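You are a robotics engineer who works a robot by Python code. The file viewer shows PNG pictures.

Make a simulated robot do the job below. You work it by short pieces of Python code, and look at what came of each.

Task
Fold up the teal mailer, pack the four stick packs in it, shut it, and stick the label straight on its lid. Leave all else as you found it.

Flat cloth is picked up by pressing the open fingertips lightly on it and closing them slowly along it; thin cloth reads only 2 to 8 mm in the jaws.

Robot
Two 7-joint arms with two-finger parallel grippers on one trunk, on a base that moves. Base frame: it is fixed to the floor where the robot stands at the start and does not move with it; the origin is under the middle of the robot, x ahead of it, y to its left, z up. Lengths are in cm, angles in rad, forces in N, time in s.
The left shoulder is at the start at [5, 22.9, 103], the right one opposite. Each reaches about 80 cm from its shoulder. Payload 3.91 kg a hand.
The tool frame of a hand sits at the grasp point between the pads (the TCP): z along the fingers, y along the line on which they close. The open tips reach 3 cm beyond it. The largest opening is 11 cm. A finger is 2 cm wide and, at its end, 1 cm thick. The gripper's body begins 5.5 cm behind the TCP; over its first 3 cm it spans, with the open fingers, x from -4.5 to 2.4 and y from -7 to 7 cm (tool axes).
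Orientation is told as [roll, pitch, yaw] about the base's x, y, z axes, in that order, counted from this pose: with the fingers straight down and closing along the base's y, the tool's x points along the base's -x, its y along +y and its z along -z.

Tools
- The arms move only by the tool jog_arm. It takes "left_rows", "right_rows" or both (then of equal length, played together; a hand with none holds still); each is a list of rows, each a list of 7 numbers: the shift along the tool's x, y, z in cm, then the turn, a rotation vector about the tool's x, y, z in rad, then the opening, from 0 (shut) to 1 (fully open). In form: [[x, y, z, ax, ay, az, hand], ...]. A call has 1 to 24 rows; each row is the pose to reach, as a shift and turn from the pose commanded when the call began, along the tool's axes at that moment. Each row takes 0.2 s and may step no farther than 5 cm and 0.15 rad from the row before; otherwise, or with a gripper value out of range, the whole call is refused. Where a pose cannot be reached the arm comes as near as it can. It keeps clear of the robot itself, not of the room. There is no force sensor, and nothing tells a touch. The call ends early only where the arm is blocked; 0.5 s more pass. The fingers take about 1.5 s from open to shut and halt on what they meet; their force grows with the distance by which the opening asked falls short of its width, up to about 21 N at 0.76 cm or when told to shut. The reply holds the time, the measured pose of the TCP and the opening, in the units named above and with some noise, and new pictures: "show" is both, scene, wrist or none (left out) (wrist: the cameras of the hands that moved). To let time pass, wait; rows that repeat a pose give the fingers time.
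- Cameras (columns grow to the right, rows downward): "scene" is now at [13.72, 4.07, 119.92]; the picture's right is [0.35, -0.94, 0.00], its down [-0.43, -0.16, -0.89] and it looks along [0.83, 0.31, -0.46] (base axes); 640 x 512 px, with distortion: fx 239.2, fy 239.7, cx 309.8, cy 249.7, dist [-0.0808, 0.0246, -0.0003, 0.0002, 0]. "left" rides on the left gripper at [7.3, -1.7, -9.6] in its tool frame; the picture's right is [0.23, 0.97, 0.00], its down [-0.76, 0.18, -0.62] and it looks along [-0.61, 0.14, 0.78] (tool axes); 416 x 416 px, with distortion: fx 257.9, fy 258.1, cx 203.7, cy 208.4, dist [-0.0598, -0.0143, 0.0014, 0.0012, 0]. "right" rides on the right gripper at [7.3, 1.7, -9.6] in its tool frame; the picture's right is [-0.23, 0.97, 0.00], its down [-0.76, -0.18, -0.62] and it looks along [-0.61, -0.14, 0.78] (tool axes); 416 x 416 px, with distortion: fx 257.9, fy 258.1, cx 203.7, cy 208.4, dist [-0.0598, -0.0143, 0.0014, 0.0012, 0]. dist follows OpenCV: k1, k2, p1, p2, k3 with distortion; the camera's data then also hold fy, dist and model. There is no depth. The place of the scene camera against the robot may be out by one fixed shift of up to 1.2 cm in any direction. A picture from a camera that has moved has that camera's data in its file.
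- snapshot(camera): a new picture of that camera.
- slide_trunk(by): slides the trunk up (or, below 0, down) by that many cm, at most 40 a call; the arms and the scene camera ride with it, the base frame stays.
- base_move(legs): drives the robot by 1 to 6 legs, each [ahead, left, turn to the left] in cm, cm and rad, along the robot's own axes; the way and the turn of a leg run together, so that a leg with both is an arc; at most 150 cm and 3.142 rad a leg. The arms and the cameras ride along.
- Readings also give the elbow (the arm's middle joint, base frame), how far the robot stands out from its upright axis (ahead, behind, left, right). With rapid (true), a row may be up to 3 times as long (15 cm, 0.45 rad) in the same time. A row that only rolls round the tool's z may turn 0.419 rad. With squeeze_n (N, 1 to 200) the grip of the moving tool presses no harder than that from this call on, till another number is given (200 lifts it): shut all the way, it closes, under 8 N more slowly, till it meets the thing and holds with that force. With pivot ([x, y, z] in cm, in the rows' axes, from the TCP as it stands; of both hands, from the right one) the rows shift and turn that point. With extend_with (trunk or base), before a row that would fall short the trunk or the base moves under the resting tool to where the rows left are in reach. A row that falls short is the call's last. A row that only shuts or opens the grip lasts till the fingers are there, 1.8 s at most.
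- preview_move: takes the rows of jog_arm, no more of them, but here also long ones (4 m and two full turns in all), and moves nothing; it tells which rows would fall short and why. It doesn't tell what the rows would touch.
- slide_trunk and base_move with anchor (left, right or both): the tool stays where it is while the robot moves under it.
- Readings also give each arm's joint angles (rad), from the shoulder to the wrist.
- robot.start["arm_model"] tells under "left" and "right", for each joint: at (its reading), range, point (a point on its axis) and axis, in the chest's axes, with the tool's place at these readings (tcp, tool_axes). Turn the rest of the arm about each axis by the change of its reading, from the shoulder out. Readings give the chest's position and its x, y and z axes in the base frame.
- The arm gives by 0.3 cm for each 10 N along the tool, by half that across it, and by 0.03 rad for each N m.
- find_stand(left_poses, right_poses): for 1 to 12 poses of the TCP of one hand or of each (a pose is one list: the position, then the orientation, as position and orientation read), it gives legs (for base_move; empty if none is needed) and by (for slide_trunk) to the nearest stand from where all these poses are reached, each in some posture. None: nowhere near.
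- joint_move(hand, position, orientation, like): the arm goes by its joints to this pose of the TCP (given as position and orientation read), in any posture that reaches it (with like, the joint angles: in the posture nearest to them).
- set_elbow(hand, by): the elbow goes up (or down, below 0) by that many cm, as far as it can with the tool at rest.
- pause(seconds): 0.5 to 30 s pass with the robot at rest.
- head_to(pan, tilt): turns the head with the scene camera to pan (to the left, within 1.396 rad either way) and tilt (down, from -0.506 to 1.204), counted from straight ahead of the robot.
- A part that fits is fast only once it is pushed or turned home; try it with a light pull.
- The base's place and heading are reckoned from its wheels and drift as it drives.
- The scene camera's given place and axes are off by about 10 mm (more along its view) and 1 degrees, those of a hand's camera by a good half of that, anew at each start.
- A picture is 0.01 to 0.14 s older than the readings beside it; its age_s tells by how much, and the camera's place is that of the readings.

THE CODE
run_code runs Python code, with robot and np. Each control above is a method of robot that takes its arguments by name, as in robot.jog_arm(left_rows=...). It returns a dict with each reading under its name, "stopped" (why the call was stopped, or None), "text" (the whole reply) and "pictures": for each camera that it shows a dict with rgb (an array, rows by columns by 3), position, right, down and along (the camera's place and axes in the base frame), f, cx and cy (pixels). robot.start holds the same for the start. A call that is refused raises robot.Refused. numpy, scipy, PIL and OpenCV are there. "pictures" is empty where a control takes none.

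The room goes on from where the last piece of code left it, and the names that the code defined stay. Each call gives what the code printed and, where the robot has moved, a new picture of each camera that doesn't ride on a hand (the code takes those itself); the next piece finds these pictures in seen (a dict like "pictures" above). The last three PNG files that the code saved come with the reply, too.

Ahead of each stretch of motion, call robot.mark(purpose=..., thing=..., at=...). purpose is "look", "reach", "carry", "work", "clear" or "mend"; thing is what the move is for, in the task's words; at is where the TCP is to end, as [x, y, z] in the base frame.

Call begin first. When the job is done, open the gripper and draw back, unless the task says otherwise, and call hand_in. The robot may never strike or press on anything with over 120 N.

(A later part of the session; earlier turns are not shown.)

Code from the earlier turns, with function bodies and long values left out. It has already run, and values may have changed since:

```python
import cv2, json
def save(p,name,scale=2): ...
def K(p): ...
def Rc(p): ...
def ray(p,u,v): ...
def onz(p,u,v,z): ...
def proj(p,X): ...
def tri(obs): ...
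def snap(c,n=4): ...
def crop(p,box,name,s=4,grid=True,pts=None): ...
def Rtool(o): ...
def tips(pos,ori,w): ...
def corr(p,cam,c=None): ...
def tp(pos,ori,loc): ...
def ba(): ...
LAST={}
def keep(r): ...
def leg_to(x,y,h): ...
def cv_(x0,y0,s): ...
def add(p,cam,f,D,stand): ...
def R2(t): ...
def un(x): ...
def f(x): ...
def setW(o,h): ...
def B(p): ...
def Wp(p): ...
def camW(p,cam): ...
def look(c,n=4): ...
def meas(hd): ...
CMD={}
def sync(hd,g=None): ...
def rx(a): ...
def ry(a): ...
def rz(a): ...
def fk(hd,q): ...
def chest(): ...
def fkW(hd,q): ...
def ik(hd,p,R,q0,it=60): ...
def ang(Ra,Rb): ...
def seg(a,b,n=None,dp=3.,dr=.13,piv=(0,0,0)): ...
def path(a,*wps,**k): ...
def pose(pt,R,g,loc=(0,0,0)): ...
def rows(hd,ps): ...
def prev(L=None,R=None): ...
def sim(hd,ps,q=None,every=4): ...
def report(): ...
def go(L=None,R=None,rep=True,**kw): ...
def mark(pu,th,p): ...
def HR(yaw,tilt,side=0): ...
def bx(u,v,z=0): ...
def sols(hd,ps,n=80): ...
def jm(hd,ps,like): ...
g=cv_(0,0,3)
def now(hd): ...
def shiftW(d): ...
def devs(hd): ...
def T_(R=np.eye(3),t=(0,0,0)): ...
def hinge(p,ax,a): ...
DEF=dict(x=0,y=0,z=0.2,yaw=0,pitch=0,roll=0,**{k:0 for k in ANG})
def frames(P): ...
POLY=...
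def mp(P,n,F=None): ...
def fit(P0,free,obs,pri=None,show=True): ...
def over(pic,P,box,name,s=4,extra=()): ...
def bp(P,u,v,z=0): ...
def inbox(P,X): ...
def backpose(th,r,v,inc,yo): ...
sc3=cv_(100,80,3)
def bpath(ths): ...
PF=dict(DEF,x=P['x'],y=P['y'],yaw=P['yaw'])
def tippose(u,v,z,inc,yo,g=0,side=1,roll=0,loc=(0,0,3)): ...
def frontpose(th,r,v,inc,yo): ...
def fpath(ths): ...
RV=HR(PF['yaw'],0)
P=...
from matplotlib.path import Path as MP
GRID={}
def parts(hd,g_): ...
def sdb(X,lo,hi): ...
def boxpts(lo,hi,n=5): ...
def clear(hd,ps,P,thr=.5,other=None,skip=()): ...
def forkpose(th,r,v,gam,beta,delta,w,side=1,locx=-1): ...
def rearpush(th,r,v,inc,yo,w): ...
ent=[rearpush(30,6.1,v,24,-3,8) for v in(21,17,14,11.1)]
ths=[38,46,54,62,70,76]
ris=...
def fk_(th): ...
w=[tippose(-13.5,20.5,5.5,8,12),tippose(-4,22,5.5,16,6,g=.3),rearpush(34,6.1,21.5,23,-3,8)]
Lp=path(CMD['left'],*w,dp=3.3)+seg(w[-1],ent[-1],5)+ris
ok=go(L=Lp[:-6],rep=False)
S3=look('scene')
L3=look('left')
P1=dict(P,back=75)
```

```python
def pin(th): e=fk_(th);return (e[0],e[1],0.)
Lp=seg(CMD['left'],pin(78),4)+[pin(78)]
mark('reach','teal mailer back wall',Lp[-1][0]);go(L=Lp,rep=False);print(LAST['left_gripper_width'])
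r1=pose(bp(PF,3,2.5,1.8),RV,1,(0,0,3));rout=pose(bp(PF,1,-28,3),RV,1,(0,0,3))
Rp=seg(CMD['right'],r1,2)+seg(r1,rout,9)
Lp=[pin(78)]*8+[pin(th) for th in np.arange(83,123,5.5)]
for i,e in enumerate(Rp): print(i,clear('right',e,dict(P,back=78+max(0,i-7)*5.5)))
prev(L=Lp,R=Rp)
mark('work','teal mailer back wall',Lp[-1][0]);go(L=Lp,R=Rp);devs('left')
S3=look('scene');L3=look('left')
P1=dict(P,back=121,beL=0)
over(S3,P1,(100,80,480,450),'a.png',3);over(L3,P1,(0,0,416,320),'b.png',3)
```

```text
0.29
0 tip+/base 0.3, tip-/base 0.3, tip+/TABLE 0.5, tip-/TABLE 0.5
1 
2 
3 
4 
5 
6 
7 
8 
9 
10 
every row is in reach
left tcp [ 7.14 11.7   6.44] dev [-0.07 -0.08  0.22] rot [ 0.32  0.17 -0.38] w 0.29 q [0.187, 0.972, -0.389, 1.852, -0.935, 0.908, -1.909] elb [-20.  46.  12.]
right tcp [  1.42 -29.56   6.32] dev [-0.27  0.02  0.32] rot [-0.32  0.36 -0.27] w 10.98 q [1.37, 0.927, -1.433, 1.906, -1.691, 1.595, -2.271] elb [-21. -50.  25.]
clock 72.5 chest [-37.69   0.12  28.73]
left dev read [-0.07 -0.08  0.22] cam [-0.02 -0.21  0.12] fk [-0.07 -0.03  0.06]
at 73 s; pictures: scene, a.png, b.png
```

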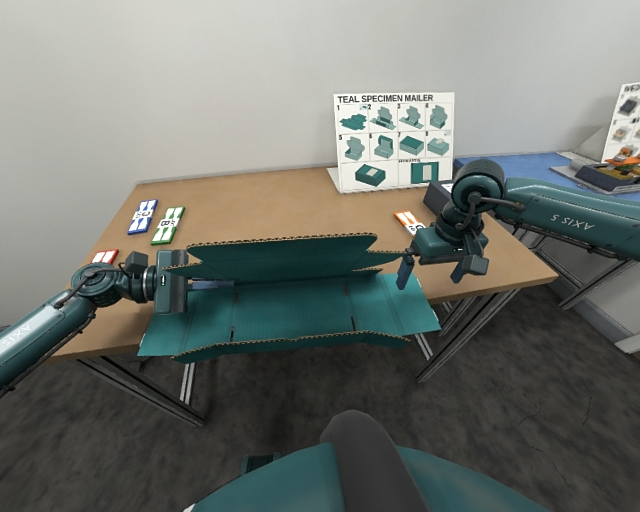

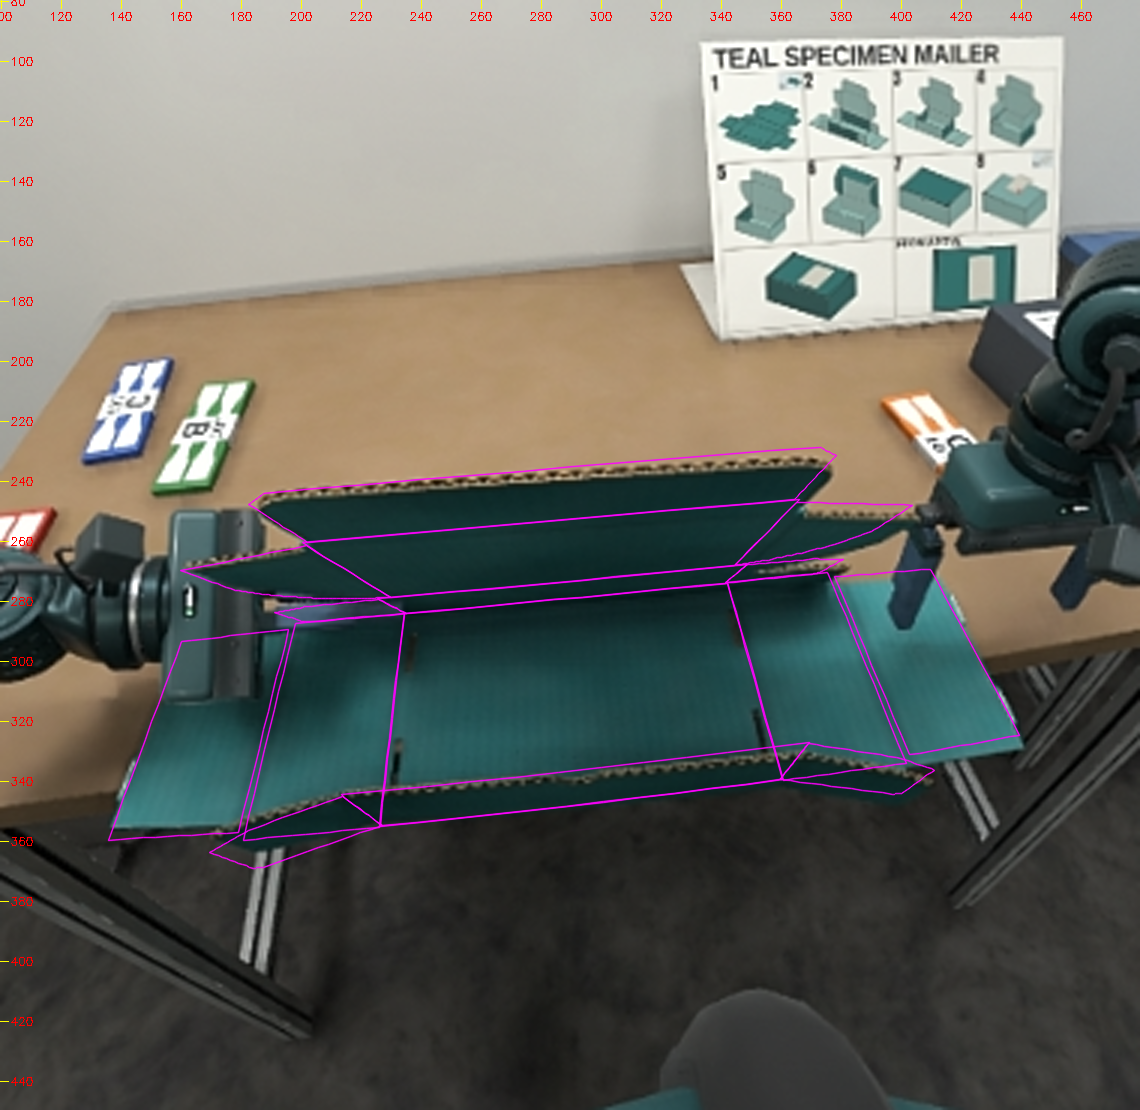

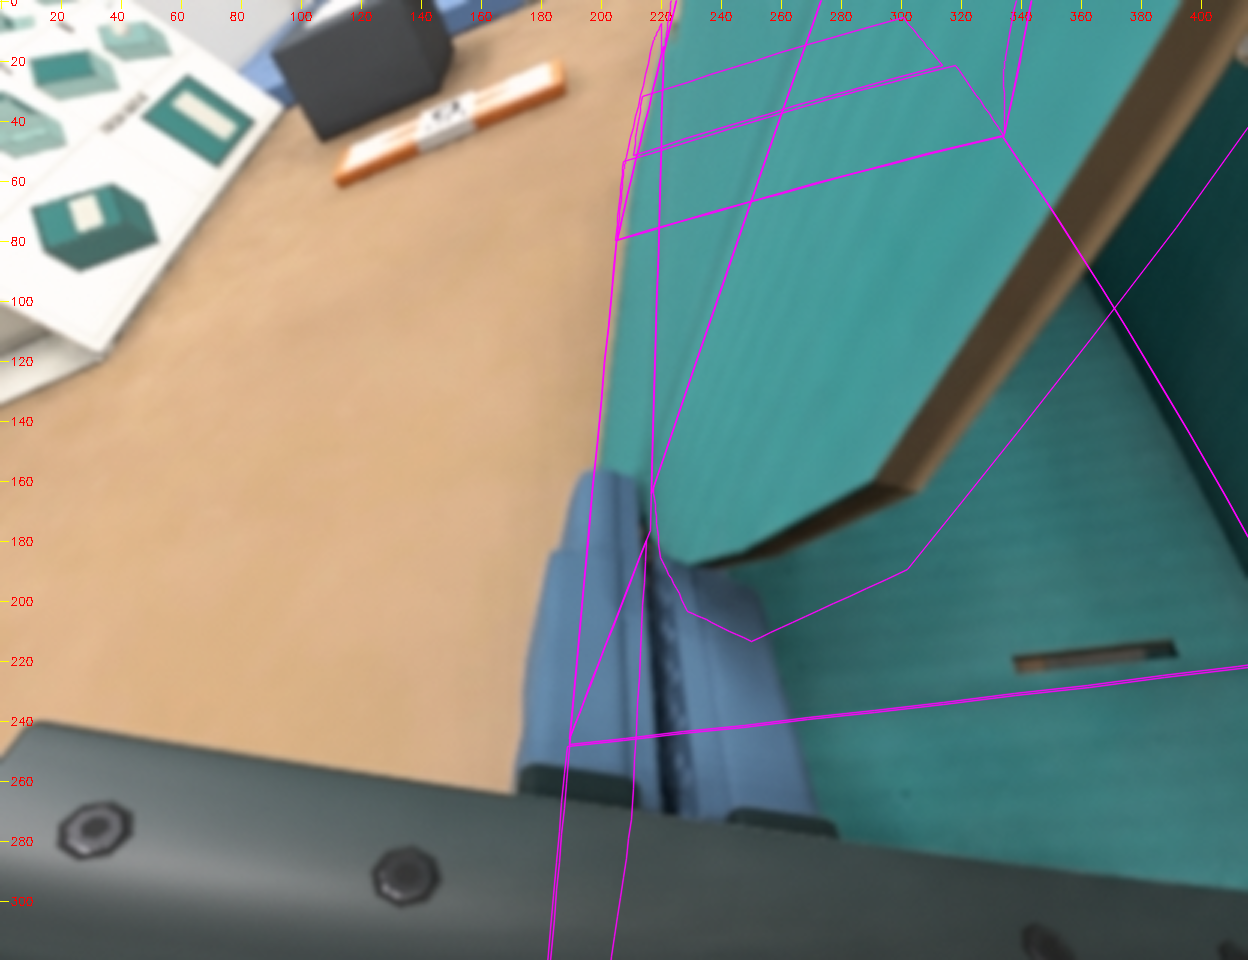

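```python
def fk_(th): return forkpose(th,5.3,11.0,16,np.interp(th,[127,148],[0,12]),np.interp(th,[127,148],[0,-27]),np.interp(th,[127,148],[.3,2.3]))
Lp=[pin(127)]+[fk_(th) for th in(131,135,139,143,146)]
for th,e in zip((127,131,135,139,143,146),Lp): print(th,clear('left',e,dict(P,back=th,beL=0),thr=.3,skip=('back','beL','lid')))
mark('work','teal mailer back wall',Lp[-1][0]);go(L=Lp);devs('left')
S3=look('scene');L3=look('left');R3=look('right')
P1=dict(P,back=143,beL=0,yaw=P['yaw']-1.2)
over(S3,P1,(100,80,480,450),'a.png',3);over(L3,P1,(0,0,416,320),'b.png',3)
```

```text
127 
131 
135 
139 
143 
146 
left tcp [ 4.77 11.86  4.56] dev [-0.04 -0.01  0.1 ] rot [ 0.28  0.09 -0.66] w 2.18 q [0.136, 1.025, -0.412, 1.915, -0.983, 0.878, -1.878] elb [-21.  47.  13.]
right tcp [  1.42 -29.56   6.31] dev [-0.27  0.02  0.31] rot [-0.32  0.36 -0.27] w 10.98 q [1.37, 0.927, -1.435, 1.906, -1.691, 1.595, -2.271] elb [-21. -50.  25.]
clock 74.6 chest [-37.69   0.13  28.73]
left dev read [-0.04 -0.01  0.1 ] cam [-0.01 -0.09 -0.04] fk [-0.06 -0.04 -0.02]
at 75 s; pictures: scene, a.png, b.png
```

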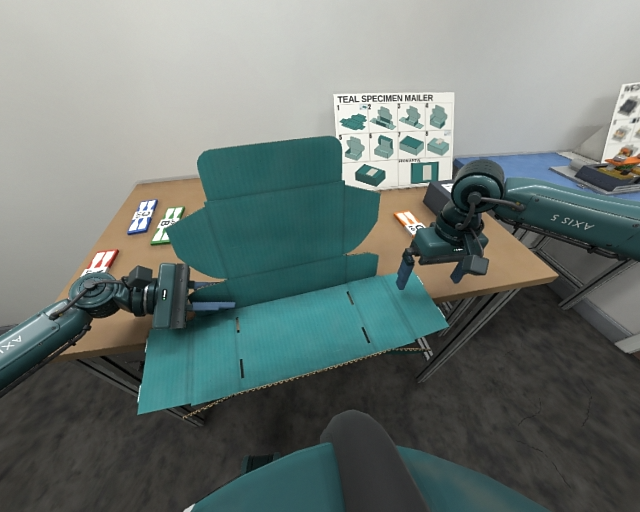

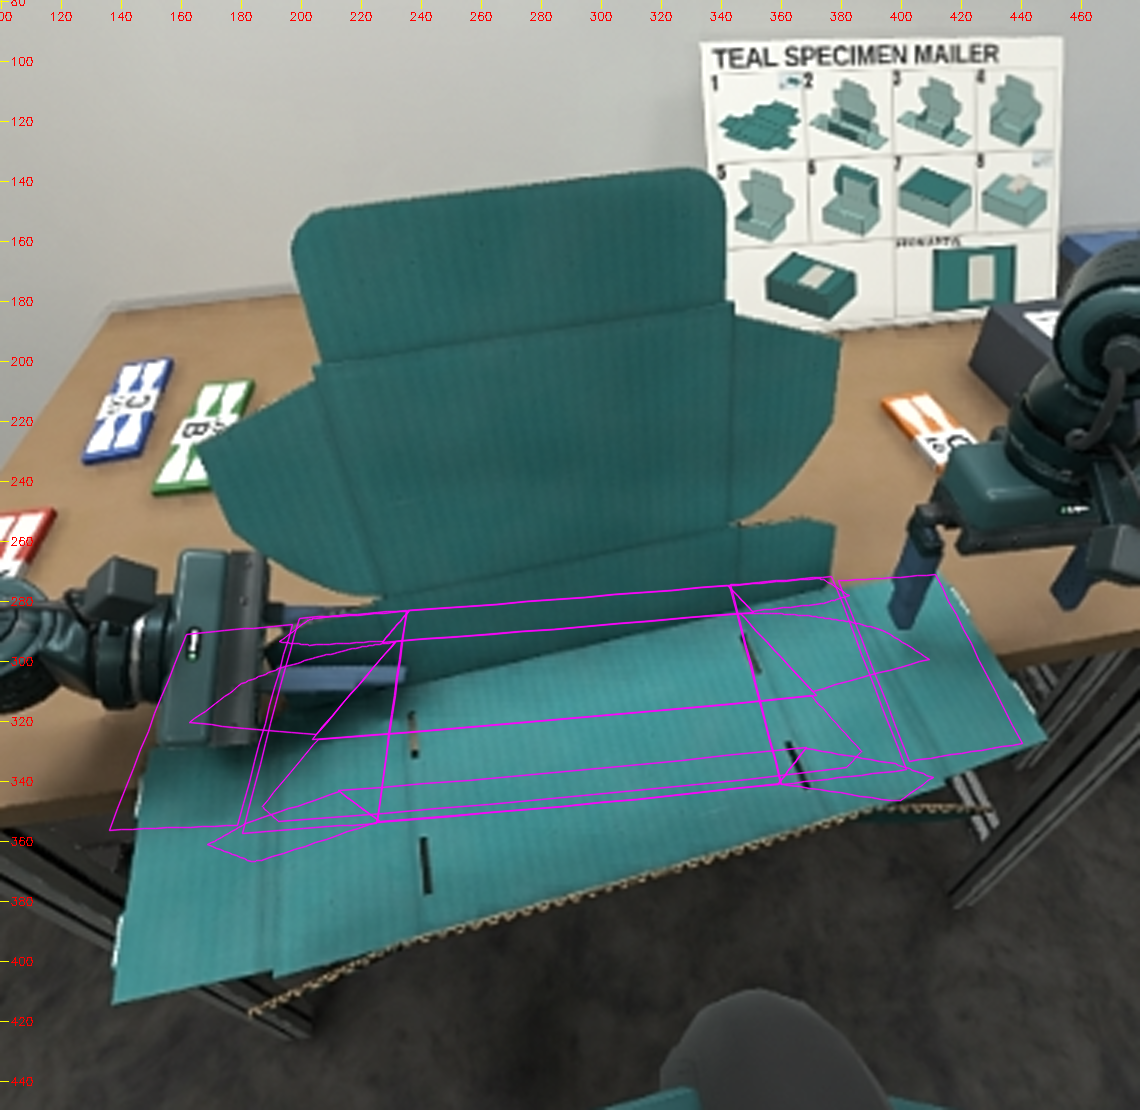

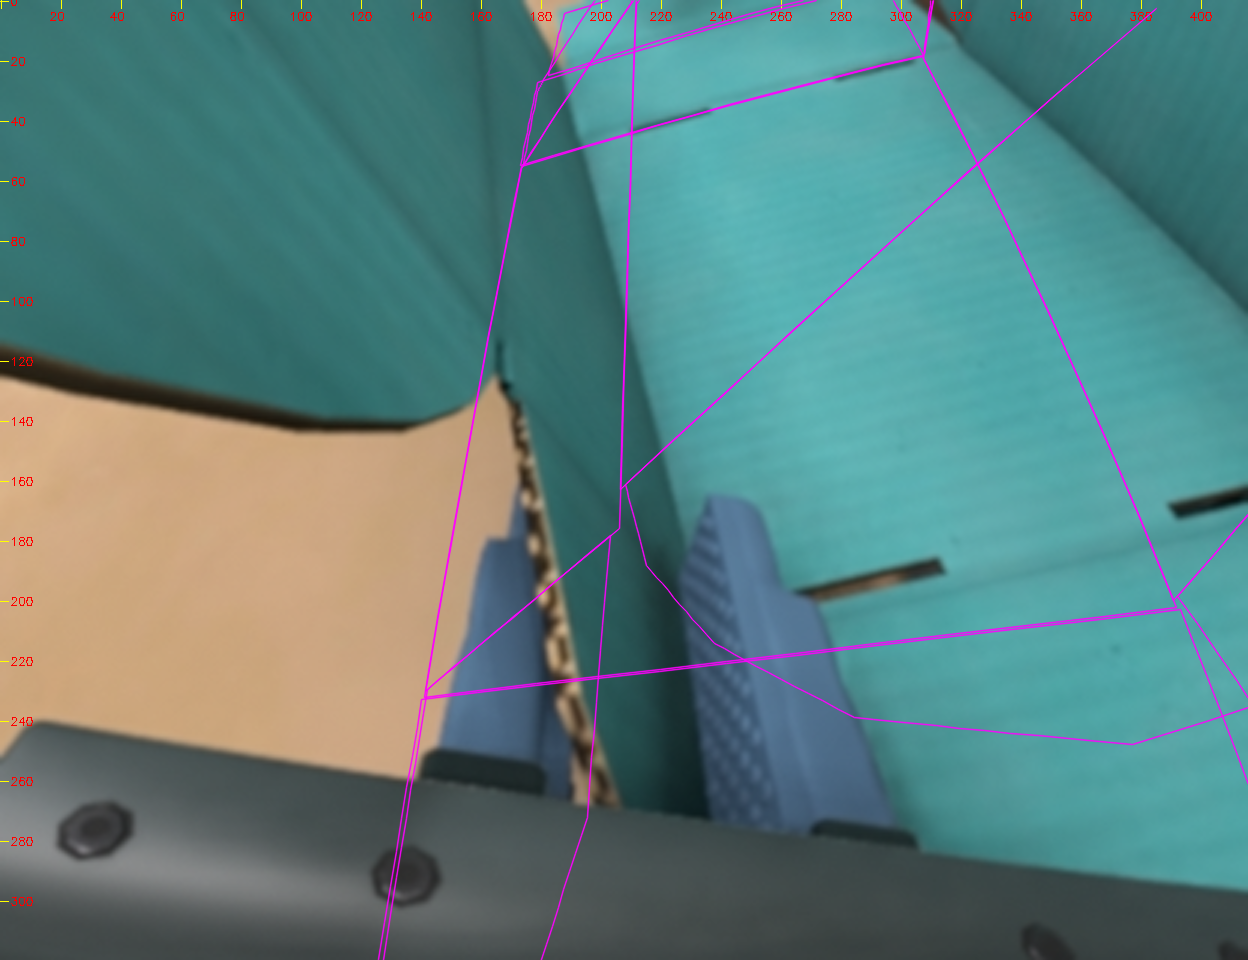

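```python
P=fit(dict(P,back=82,beL=0,yaw=6,x=-2.5),['x','y','yaw','pitch','roll','z','back','lid','front','beL'],[(S3,sc3,dict(wfL=(113,1004),wfR=(1047,739),stpL=(275,978),sfL=(425,866),sbL=(414,735),sfR=(798,766),sbR=(750,655),lfL=(313,366),lfR=(733,302),dfL=(194,449),dfR=(839,341),lhL=(387,597),lhR=(727,526),bAR=(833,526),fwL=(415,936),fwR=(872,812))),
 (L3,g,dict(sbL=(868,582),lhL=(500,338),sbR=(673,119),sfR=(876,71),bBL=(579,712)))],pri=dict(pitch=4,roll=4,z=.6))
over(S3,P,(100,80,480,450),'a.png',3);over(L3,P,(0,0,416,320),'b.png',3)
p,R,g_=CMD['left']
for loc in[(0,1.1,3),(0,-1.1,3),(0,1.1,-5.5),(0,-1.1,-5.5)]: print(loc,inbox(P,p+R@np.array(loc,float)))
print(clear('left',CMD['left'],P))
```

```text
{'x': '-2.13±0.07', 'y': '-2.70±0.06', 'yaw': '5.19±0.21', 'pitch': '5.81±0.75', 'roll': '-0.34±0.27', 'z': '-0.18±0.09', 'back': '76.61±0.99', 'lid': '-3.76±1.55', 'front': '80.14±1.88', 'beL': '3.24±1.43'}
res [ 0.5  0.6 -0.7  0.2 -0.4  0.5  0.2  0.2 -0.5 -0.  -0.3 -0.2 -0.  -0.4  1.1  0.8 -0.8  1.1 -0.3 -0.8  0.5 -0.5 -0.9  0.4  1.2  0.1  1.  -0.2 -6.6
  1.5  0.2 -3.2 -0.6  0.5  0.1  1.2 -0.4 -0.2  0.3 -0.4 -0.4 -3. ]
(0, 1.1, 3) [ 7.51 11.21  2.49]
(0, -1.1, 3) [ 9.48 10.82  3.38]
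(0, 1.1, -5.5) [ 7.95 19.29  5.12]
(0, -1.1, -5.5) [ 9.93 18.89  6.01]
tip+/back 0.2, tip-/back 0.0, body/beL -0.0, tip+/beL 0.2, fing+/beL 0.0, tip-/beL 0.0, fing-/beL 0.1
at 75 s; pictures: a.png, b.png
```

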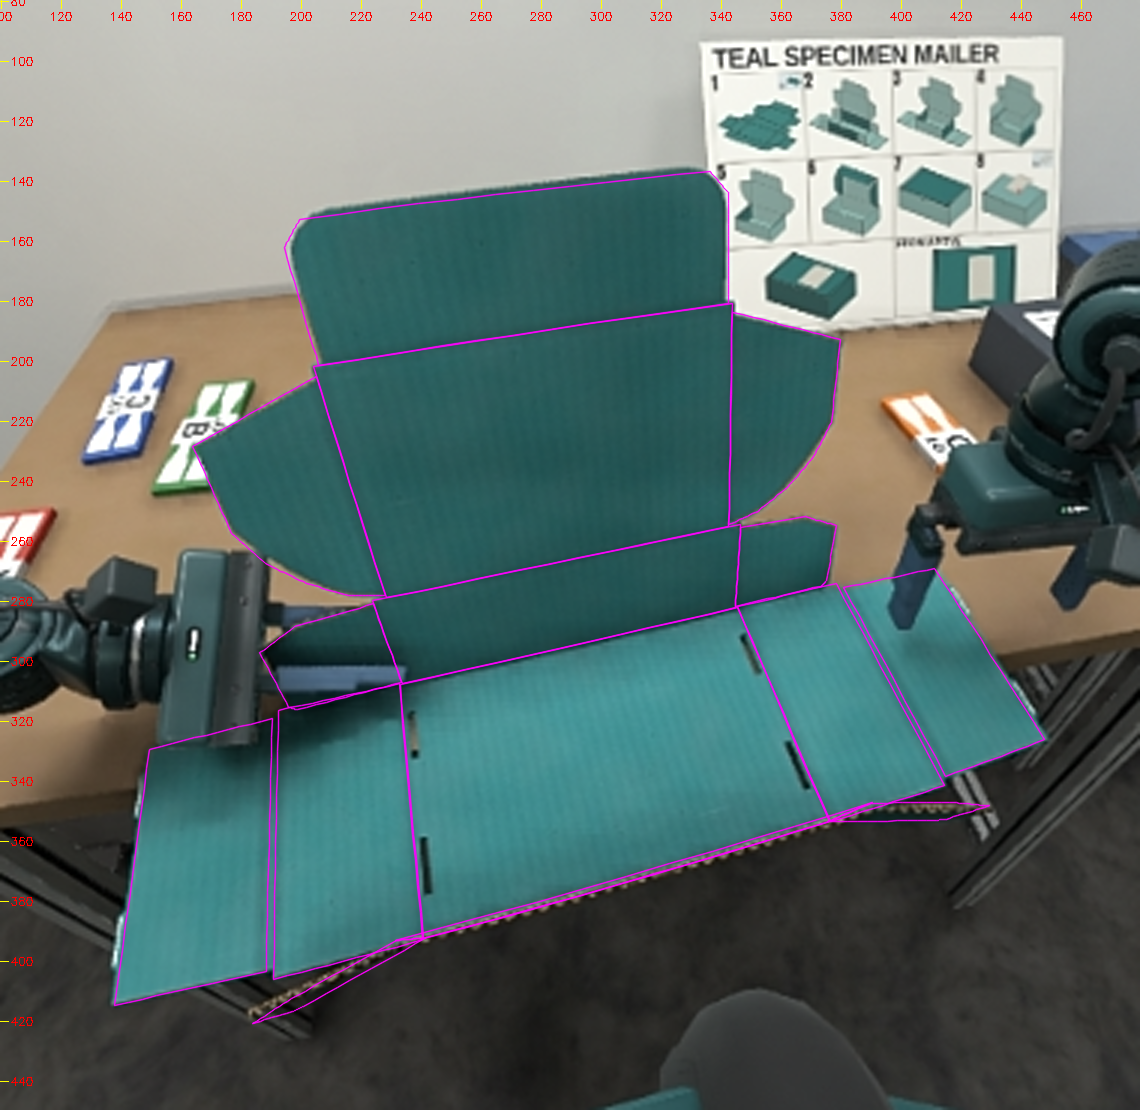

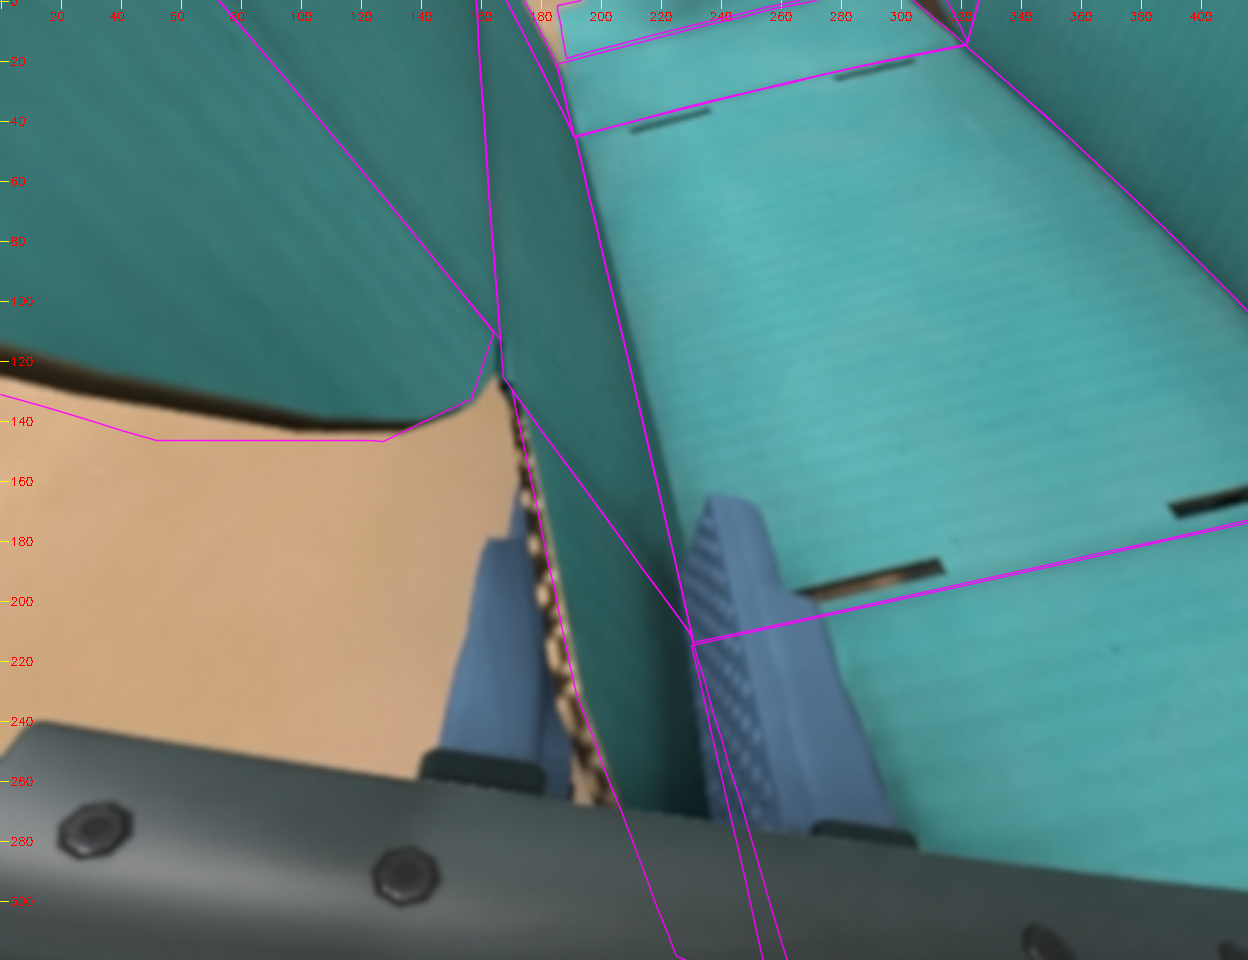

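```python
p,R,g_=CMD['left']
Lp=seg(CMD['left'],(p+[1.5,0,0],R,0.),6);Lp+=seg(Lp[-1],(p+[5,0,0],R,0.),4)
mark('mend','teal mailer',Lp[-1][0]);go(L=Lp);devs('left')
S3=look('scene');L3=look('left')
def hinge_from_pinch(hd='left',zh=.15):
    p,R,_=CMD[hd];n=R[:,1]*(1 if hd=='left' else -1);t=p+R@[0,0,3]
    ev=np.cross(n,[0,0,1]);ev/=np.linalg.norm(ev);er=np.cross(ev,n);er*=np.sign(er[2]);r=(t[2]-zh)/er[2]
    return t-er*r,ev,r,np.degrees(np.arctan2(np.hypot(*n[:2]),n[2]))
h_,ev,r,th=hinge_from_pinch();print(h_,ev,r,th)
yaw=np.degrees(np.arctan2(-ev[0],ev[1]));c_=h_-ev*11-rz(yaw)@[7.8,0,0]
P1=dict(P,x=c_[0],y=c_[1],yaw=yaw,z=.25,pitch=0,roll=0,back=th,beL=0,lid=-2)
over(S3,P1,(100,80,480,450),'a.png',3);over(L3,P1,(0,0,416,320),'b.png',3)
```

```text
left tcp [ 9.82 11.72  4.6 ] dev [ 0.02 -0.15  0.14] rot [-0.41  0.15 -0.44] w 0.3 q [0.318, 0.916, -0.469, 1.719, -1.007, 0.993, -1.873] elb [-18.  45.  10.]
right tcp [  1.43 -29.56   6.31] dev [-0.26  0.02  0.31] rot [-0.32  0.36 -0.27] w 10.98 q [1.37, 0.927, -1.435, 1.906, -1.691, 1.595, -2.271] elb [-21. -50.  25.]
clock 77.0 chest [-37.68   0.13  28.73]
left dev read [ 0.02 -0.15  0.14] cam [-0.05 -0.09  0.03] fk [ 0.03 -0.08  0.04]
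[11.9   8.8   0.15] [ 0.12  0.99 -0.  ] 3.8868964427451203 119.5099381951965
at 77 s; pictures: scene, a.png, b.png
```

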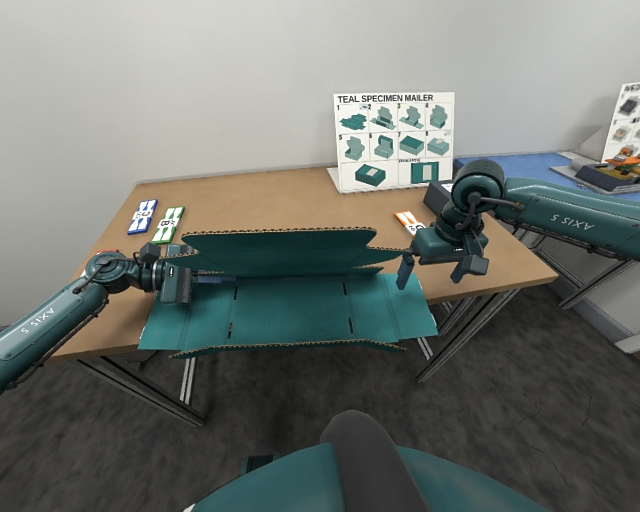

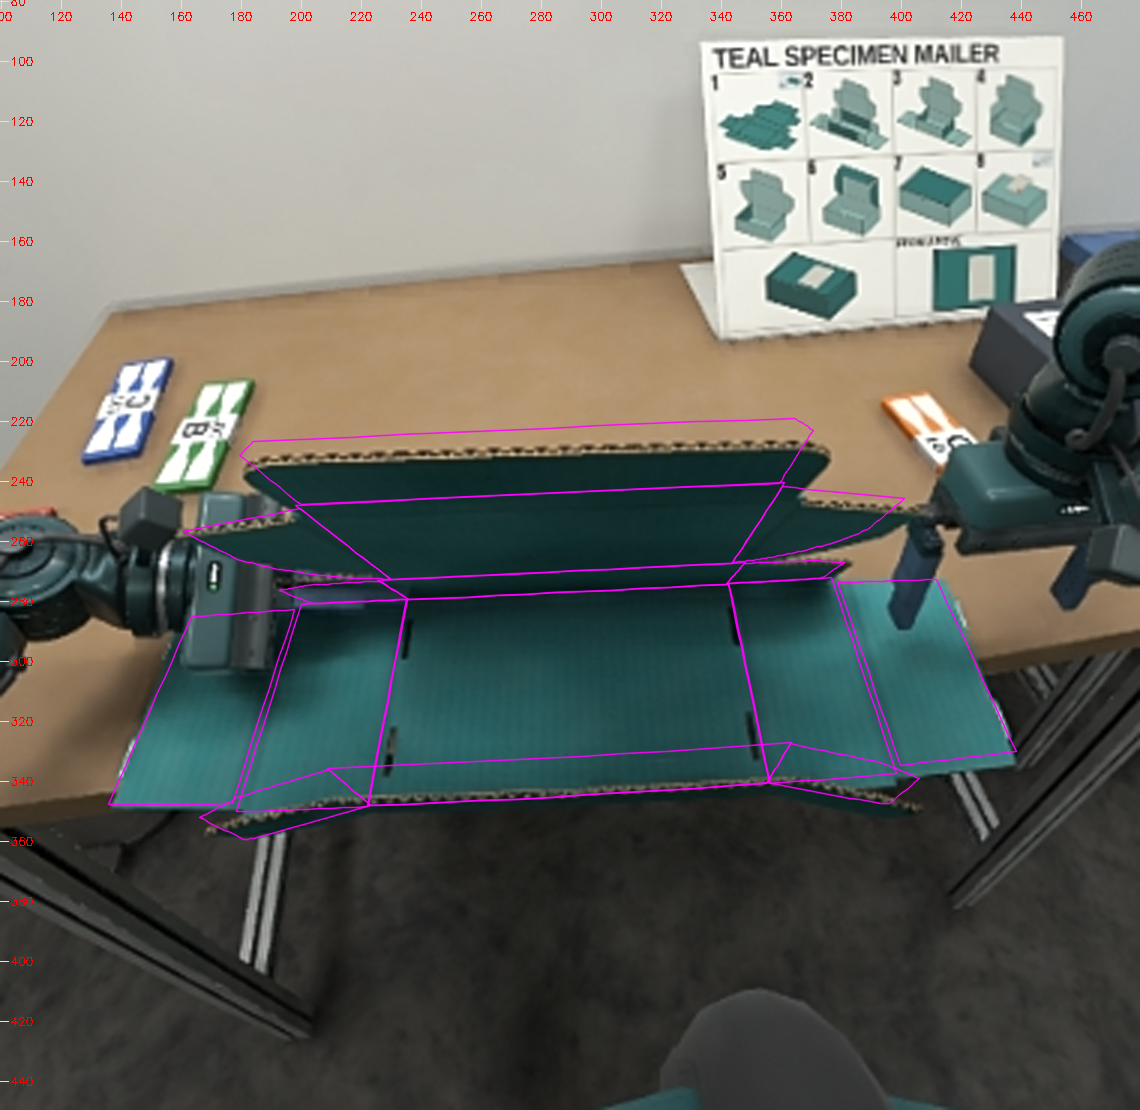

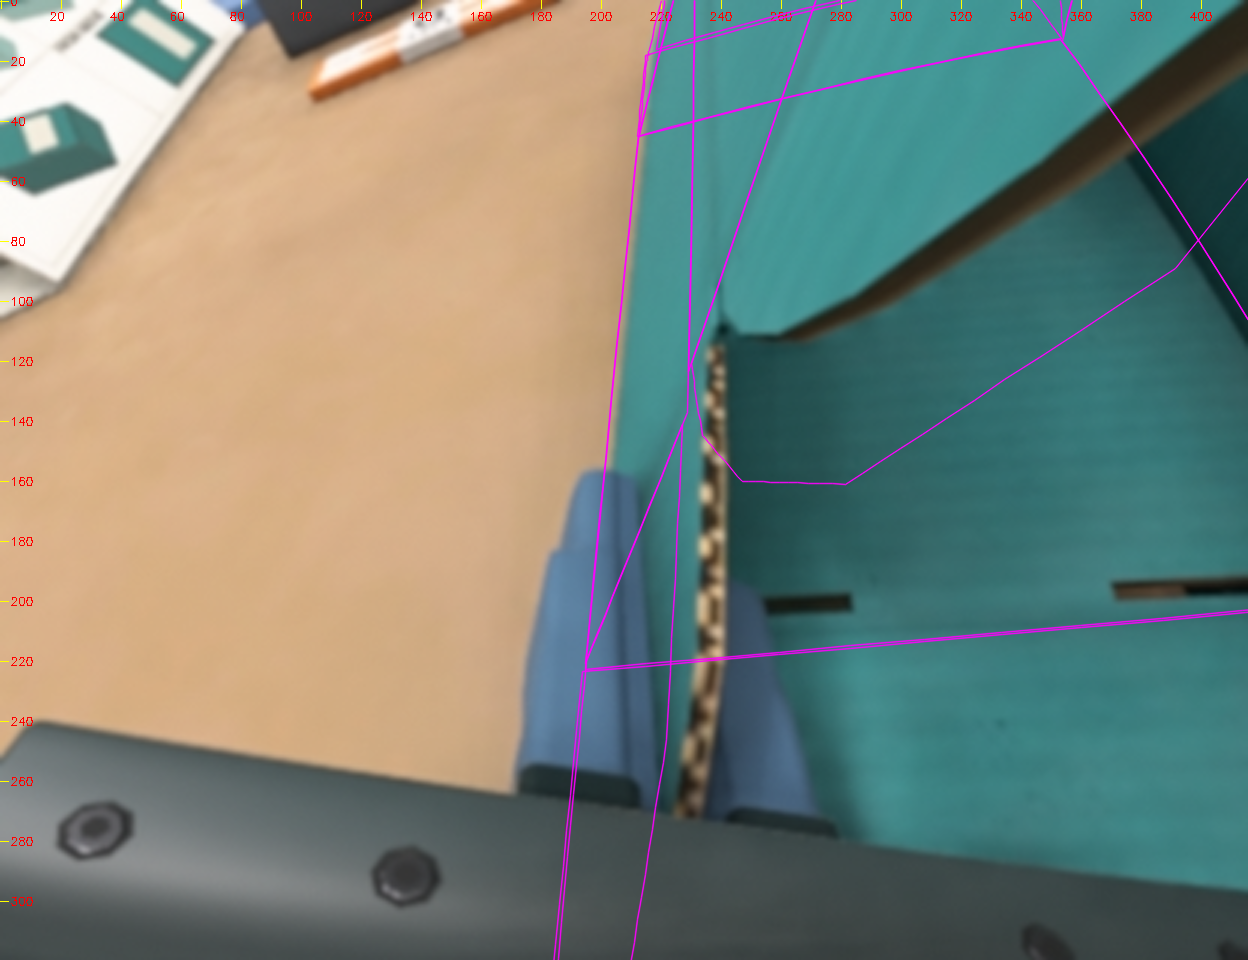

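```python
P=fit(dict(P1,pitch=3,z=.4,back=116),['x','y','yaw','pitch','roll','z','back','lid','front'],[(S3,sc3,dict(wfL=(108,806),wfR=(1016,767),sfL=(390,753),sbL=(407,639),sfR=(752,735),sbR=(736,624),lfL=(293,511),lfR=(803,496),dfL=(176,538),fwL=(364,802),fwR=(794,780))),
 (L3,g,dict(lhL=(722,320),sfL=(1200,588),bBL=(707,685)))],pri=dict(pitch=4,roll=4,z=.6))
over(S3,P,(100,80,480,450),'a.png',3);over(L3,P,(0,0,416,320),'b.png',3)
p,R,g_=CMD['left']
F=frames(P);Fi=np.linalg.inv(F['back'])
for loc in[(0,0,3),(1,0,3),(-1,0,3),(0,0,-4)]: print(loc,(Fi@np.r_[p+R@np.array(loc,float),1])[:3])
print(mp(P,'cbL'),mp(P,'cbR'),mp(P,'cfL'),mp(P,'cfR'))
```

```text
{'x': '2.51±0.08', 'y': '-1.31±0.06', 'yaw': '-7.07±0.26', 'pitch': '4.91±0.75', 'roll': '0.62±0.29', 'z': '0.42±0.10', 'back': '117.73±0.98', 'lid': '-3.53±1.15', 'front': '75.85±1.39'}
res [  0.8   0.5   0.1  -0.8  -0.6  -0.2  -0.3   0.1   0.2   0.5  -0.7   0.8   1.    0.7  -2.1   0.1   0.1  -0.8 -12.   -0.2   1.3  -0.    0.5  -0.6
  -0.5   0.2  -0.2  -0. ]
(0, 0, 3) [10.62 11.21  0.1 ]
(1, 0, 3) [11.56 10.86  0.04]
(-1, 0, 3) [ 9.69 11.56  0.15]
(0, 0, -4) [13.06 17.77  0.04]
[11.68  9.59  1.21] [  8.76 -14.13   0.96] [-3.74 11.5  -0.12] [ -6.66 -12.22  -0.38]
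at 77 s; pictures: a.png, b.png
```

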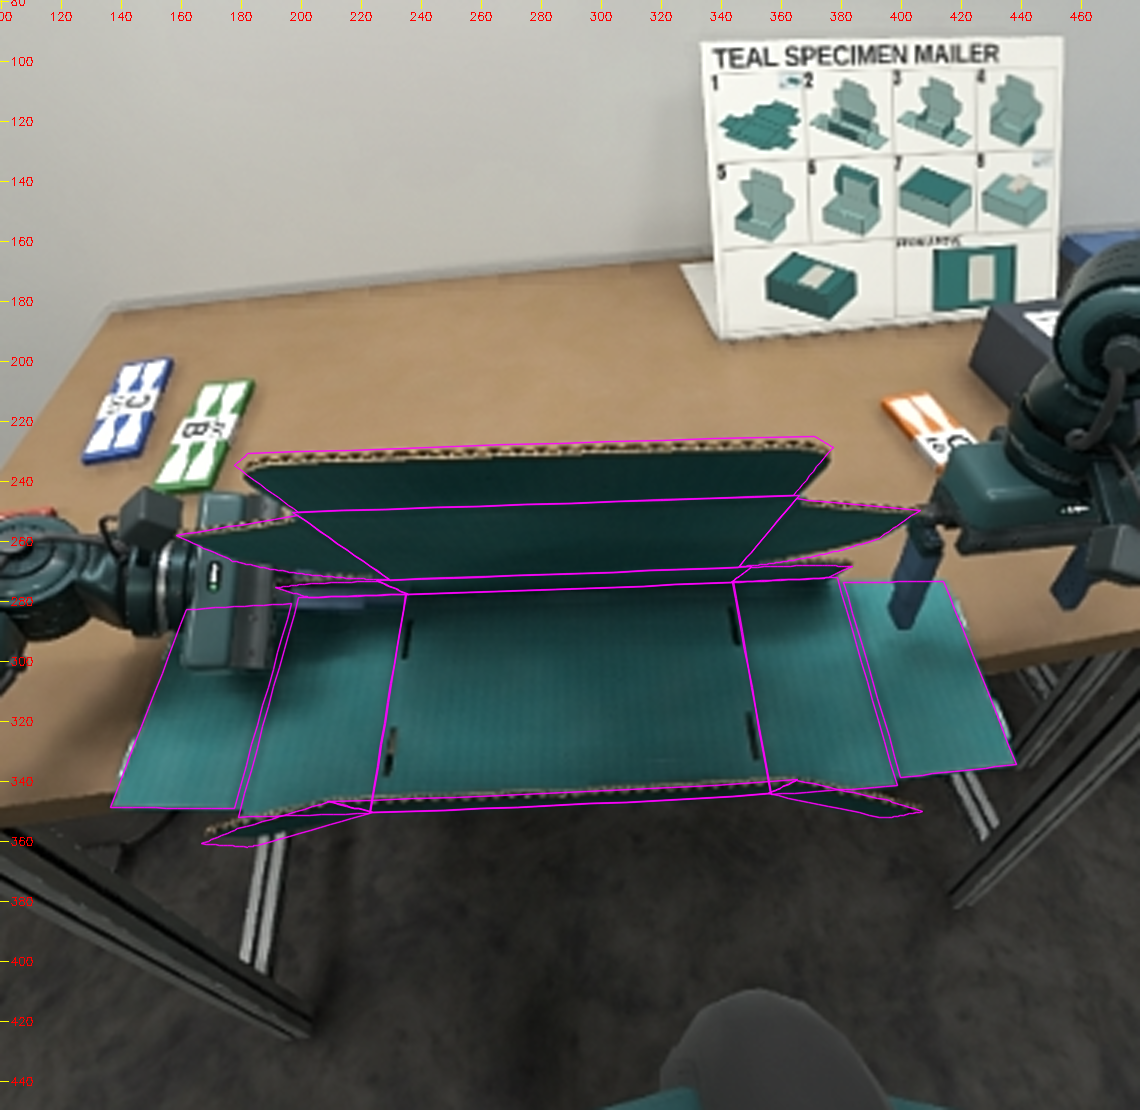

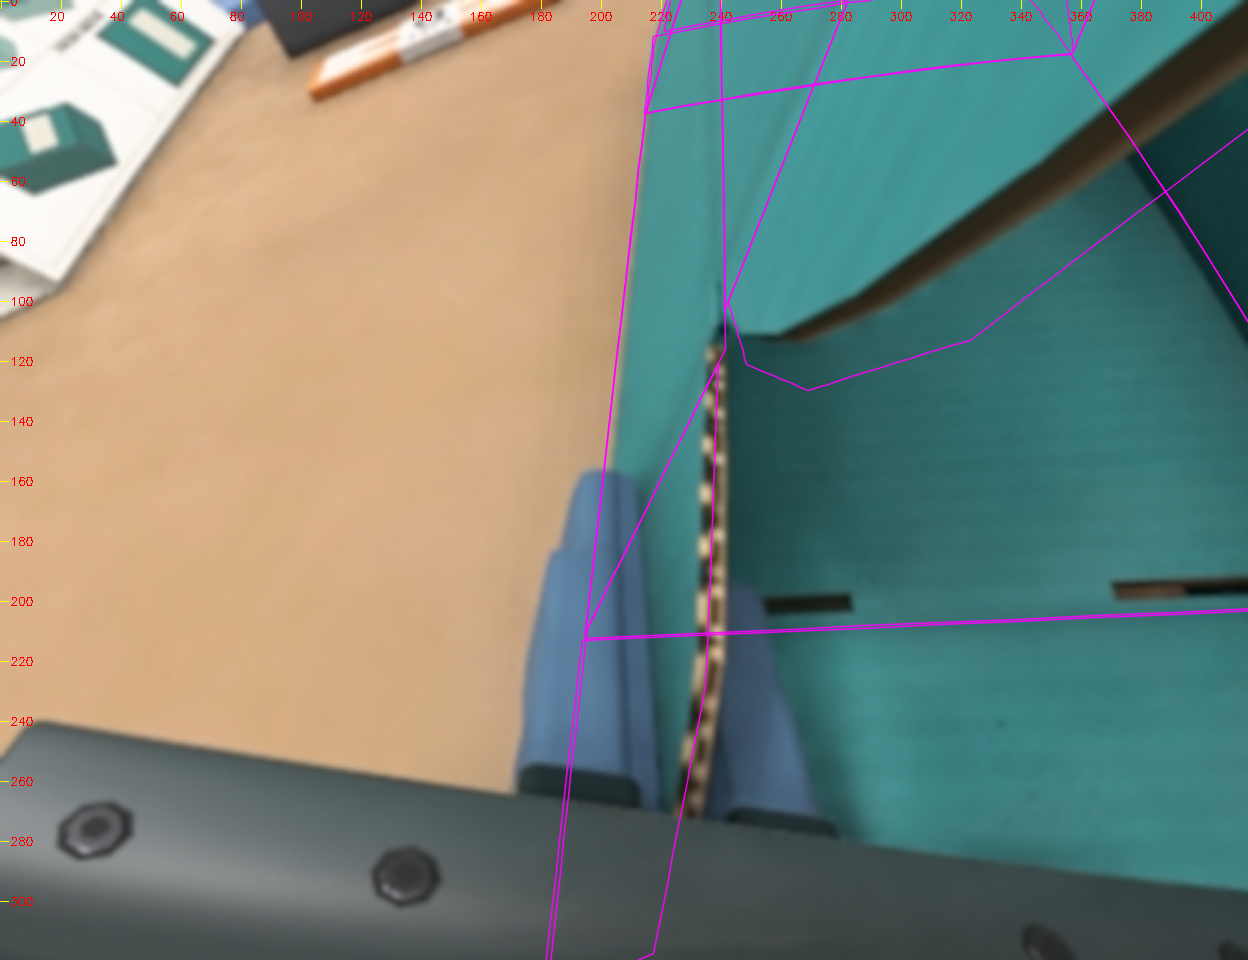

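```python
def H(ps): return T_(ps[1],ps[0])
def carry(Gr,Pq,panel,g_=0.):
    M=frames(Pq)[panel]@Gr;return (M[:3,3],M[:3,:3],g_)
def lerpP(A,Bq,t): return {k:A[k]+(Bq[k]-A[k])*t for k in A}
Gr=np.linalg.inv(frames(P)['back'])@H(CMD['left'])
Pt=dict(P,x=6.5,y=-1.3,yaw=-8.5,z=.25,pitch=0,roll=0,back=72,front=78)
Ps=[lerpP(P,Pt,t) for t in np.linspace(0,1,10)[1:]]
Lp=[carry(Gr,q_,'back') for q_ in Ps]
for q_,e in zip(Ps,Lp): print(clear('left',e,q_,skip=('back','beL')),'|',clear('right',CMD['right'],q_))
PF=dict(DEF,x=Pt['x'],y=Pt['y'],yaw=Pt['yaw']);RV=HR(PF['yaw'],0)
r1=pose(bp(PF,1.5,-20,2.5),RV,1,(0,0,3));r2=pose(bp(PF,1.5,-1.5,1.6),RV,1,(0,0,3));holdE=pose(bp(PF,1.5,-1.5,-.55),RV,1,(0,0,3))
Rp=[CMD['right']]*4+seg(CMD['right'],r1,4)+seg(r1,r2,6)+seg(r2,holdE,3)
for i,e in enumerate(Rp): print(i,clear('right',e,Ps[min(i,8)]))
prev(L=Lp,R=Rp)
mark('mend','teal mailer',Lp[-1][0]);go(L=Lp,R=Rp);devs('left');devs('right')
S3=look('scene');L3=look('left');R3=look('right')
over(S3,Pt,(100,80,480,450),'a.png',3);over(L3,Pt,(0,0,416,320),'b.png',3);over(R3,Pt,(0,0,416,320),'c.png',3)
```

```text
cam/dustL 0.4 | 
cam/dustL 0.4 | 
cam/dustL 0.4 | 
cam/dustL 0.4 | 
cam/dustL 0.4 | 
cam/dustL 0.4 | 
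cam/dustL 0.4 | 
cam/dustL 0.4 | 
cam/dustL 0.4 | 
0 
1 
2 
3 
4 
5 
6 
7 
8 
9 
10 
11 
12 
13 
14 
15 tip+/base -0.1, tip-/base -0.1, tip+/TABLE 0.2, tip-/TABLE 0.2
16 tip+/base -0.5, tip-/base -0.6, tip+/TABLE -0.5, tip-/TABLE -0.5
every row is in reach
left tcp [17.24 11.2   3.8 ] dev [-0.16 -0.05 -0.15] rot [ 0.29 -0.15  0.  ] w 0.3 q [0.836, 0.658, -0.764, 1.038, -0.962, 1.504, -1.213] elb [-7. 36. 13.]
right tcp [ 7.59 -3.05  3.31] dev [-0.17 -0.04  0.86] rot [ 0.32 -0.16  0.03] w 10.94 q [1.356, 0.113, -1.501, 1.421, -1.785, 1.574, -1.854] elb [ -7. -30.  22.]
clock 81.0 chest [-37.73   0.14  28.74]
left dev read [-0.16 -0.05 -0.15] cam [-0.06  0.03 -0.13] fk [-0.04 -0.01 -0.17]
right dev read [-0.17 -0.04  0.86] cam [-0.21 -0.26  0.84] fk [-0.13  0.03  0.77]
at 81 s; pictures: scene, a.png, b.png, c.png
```

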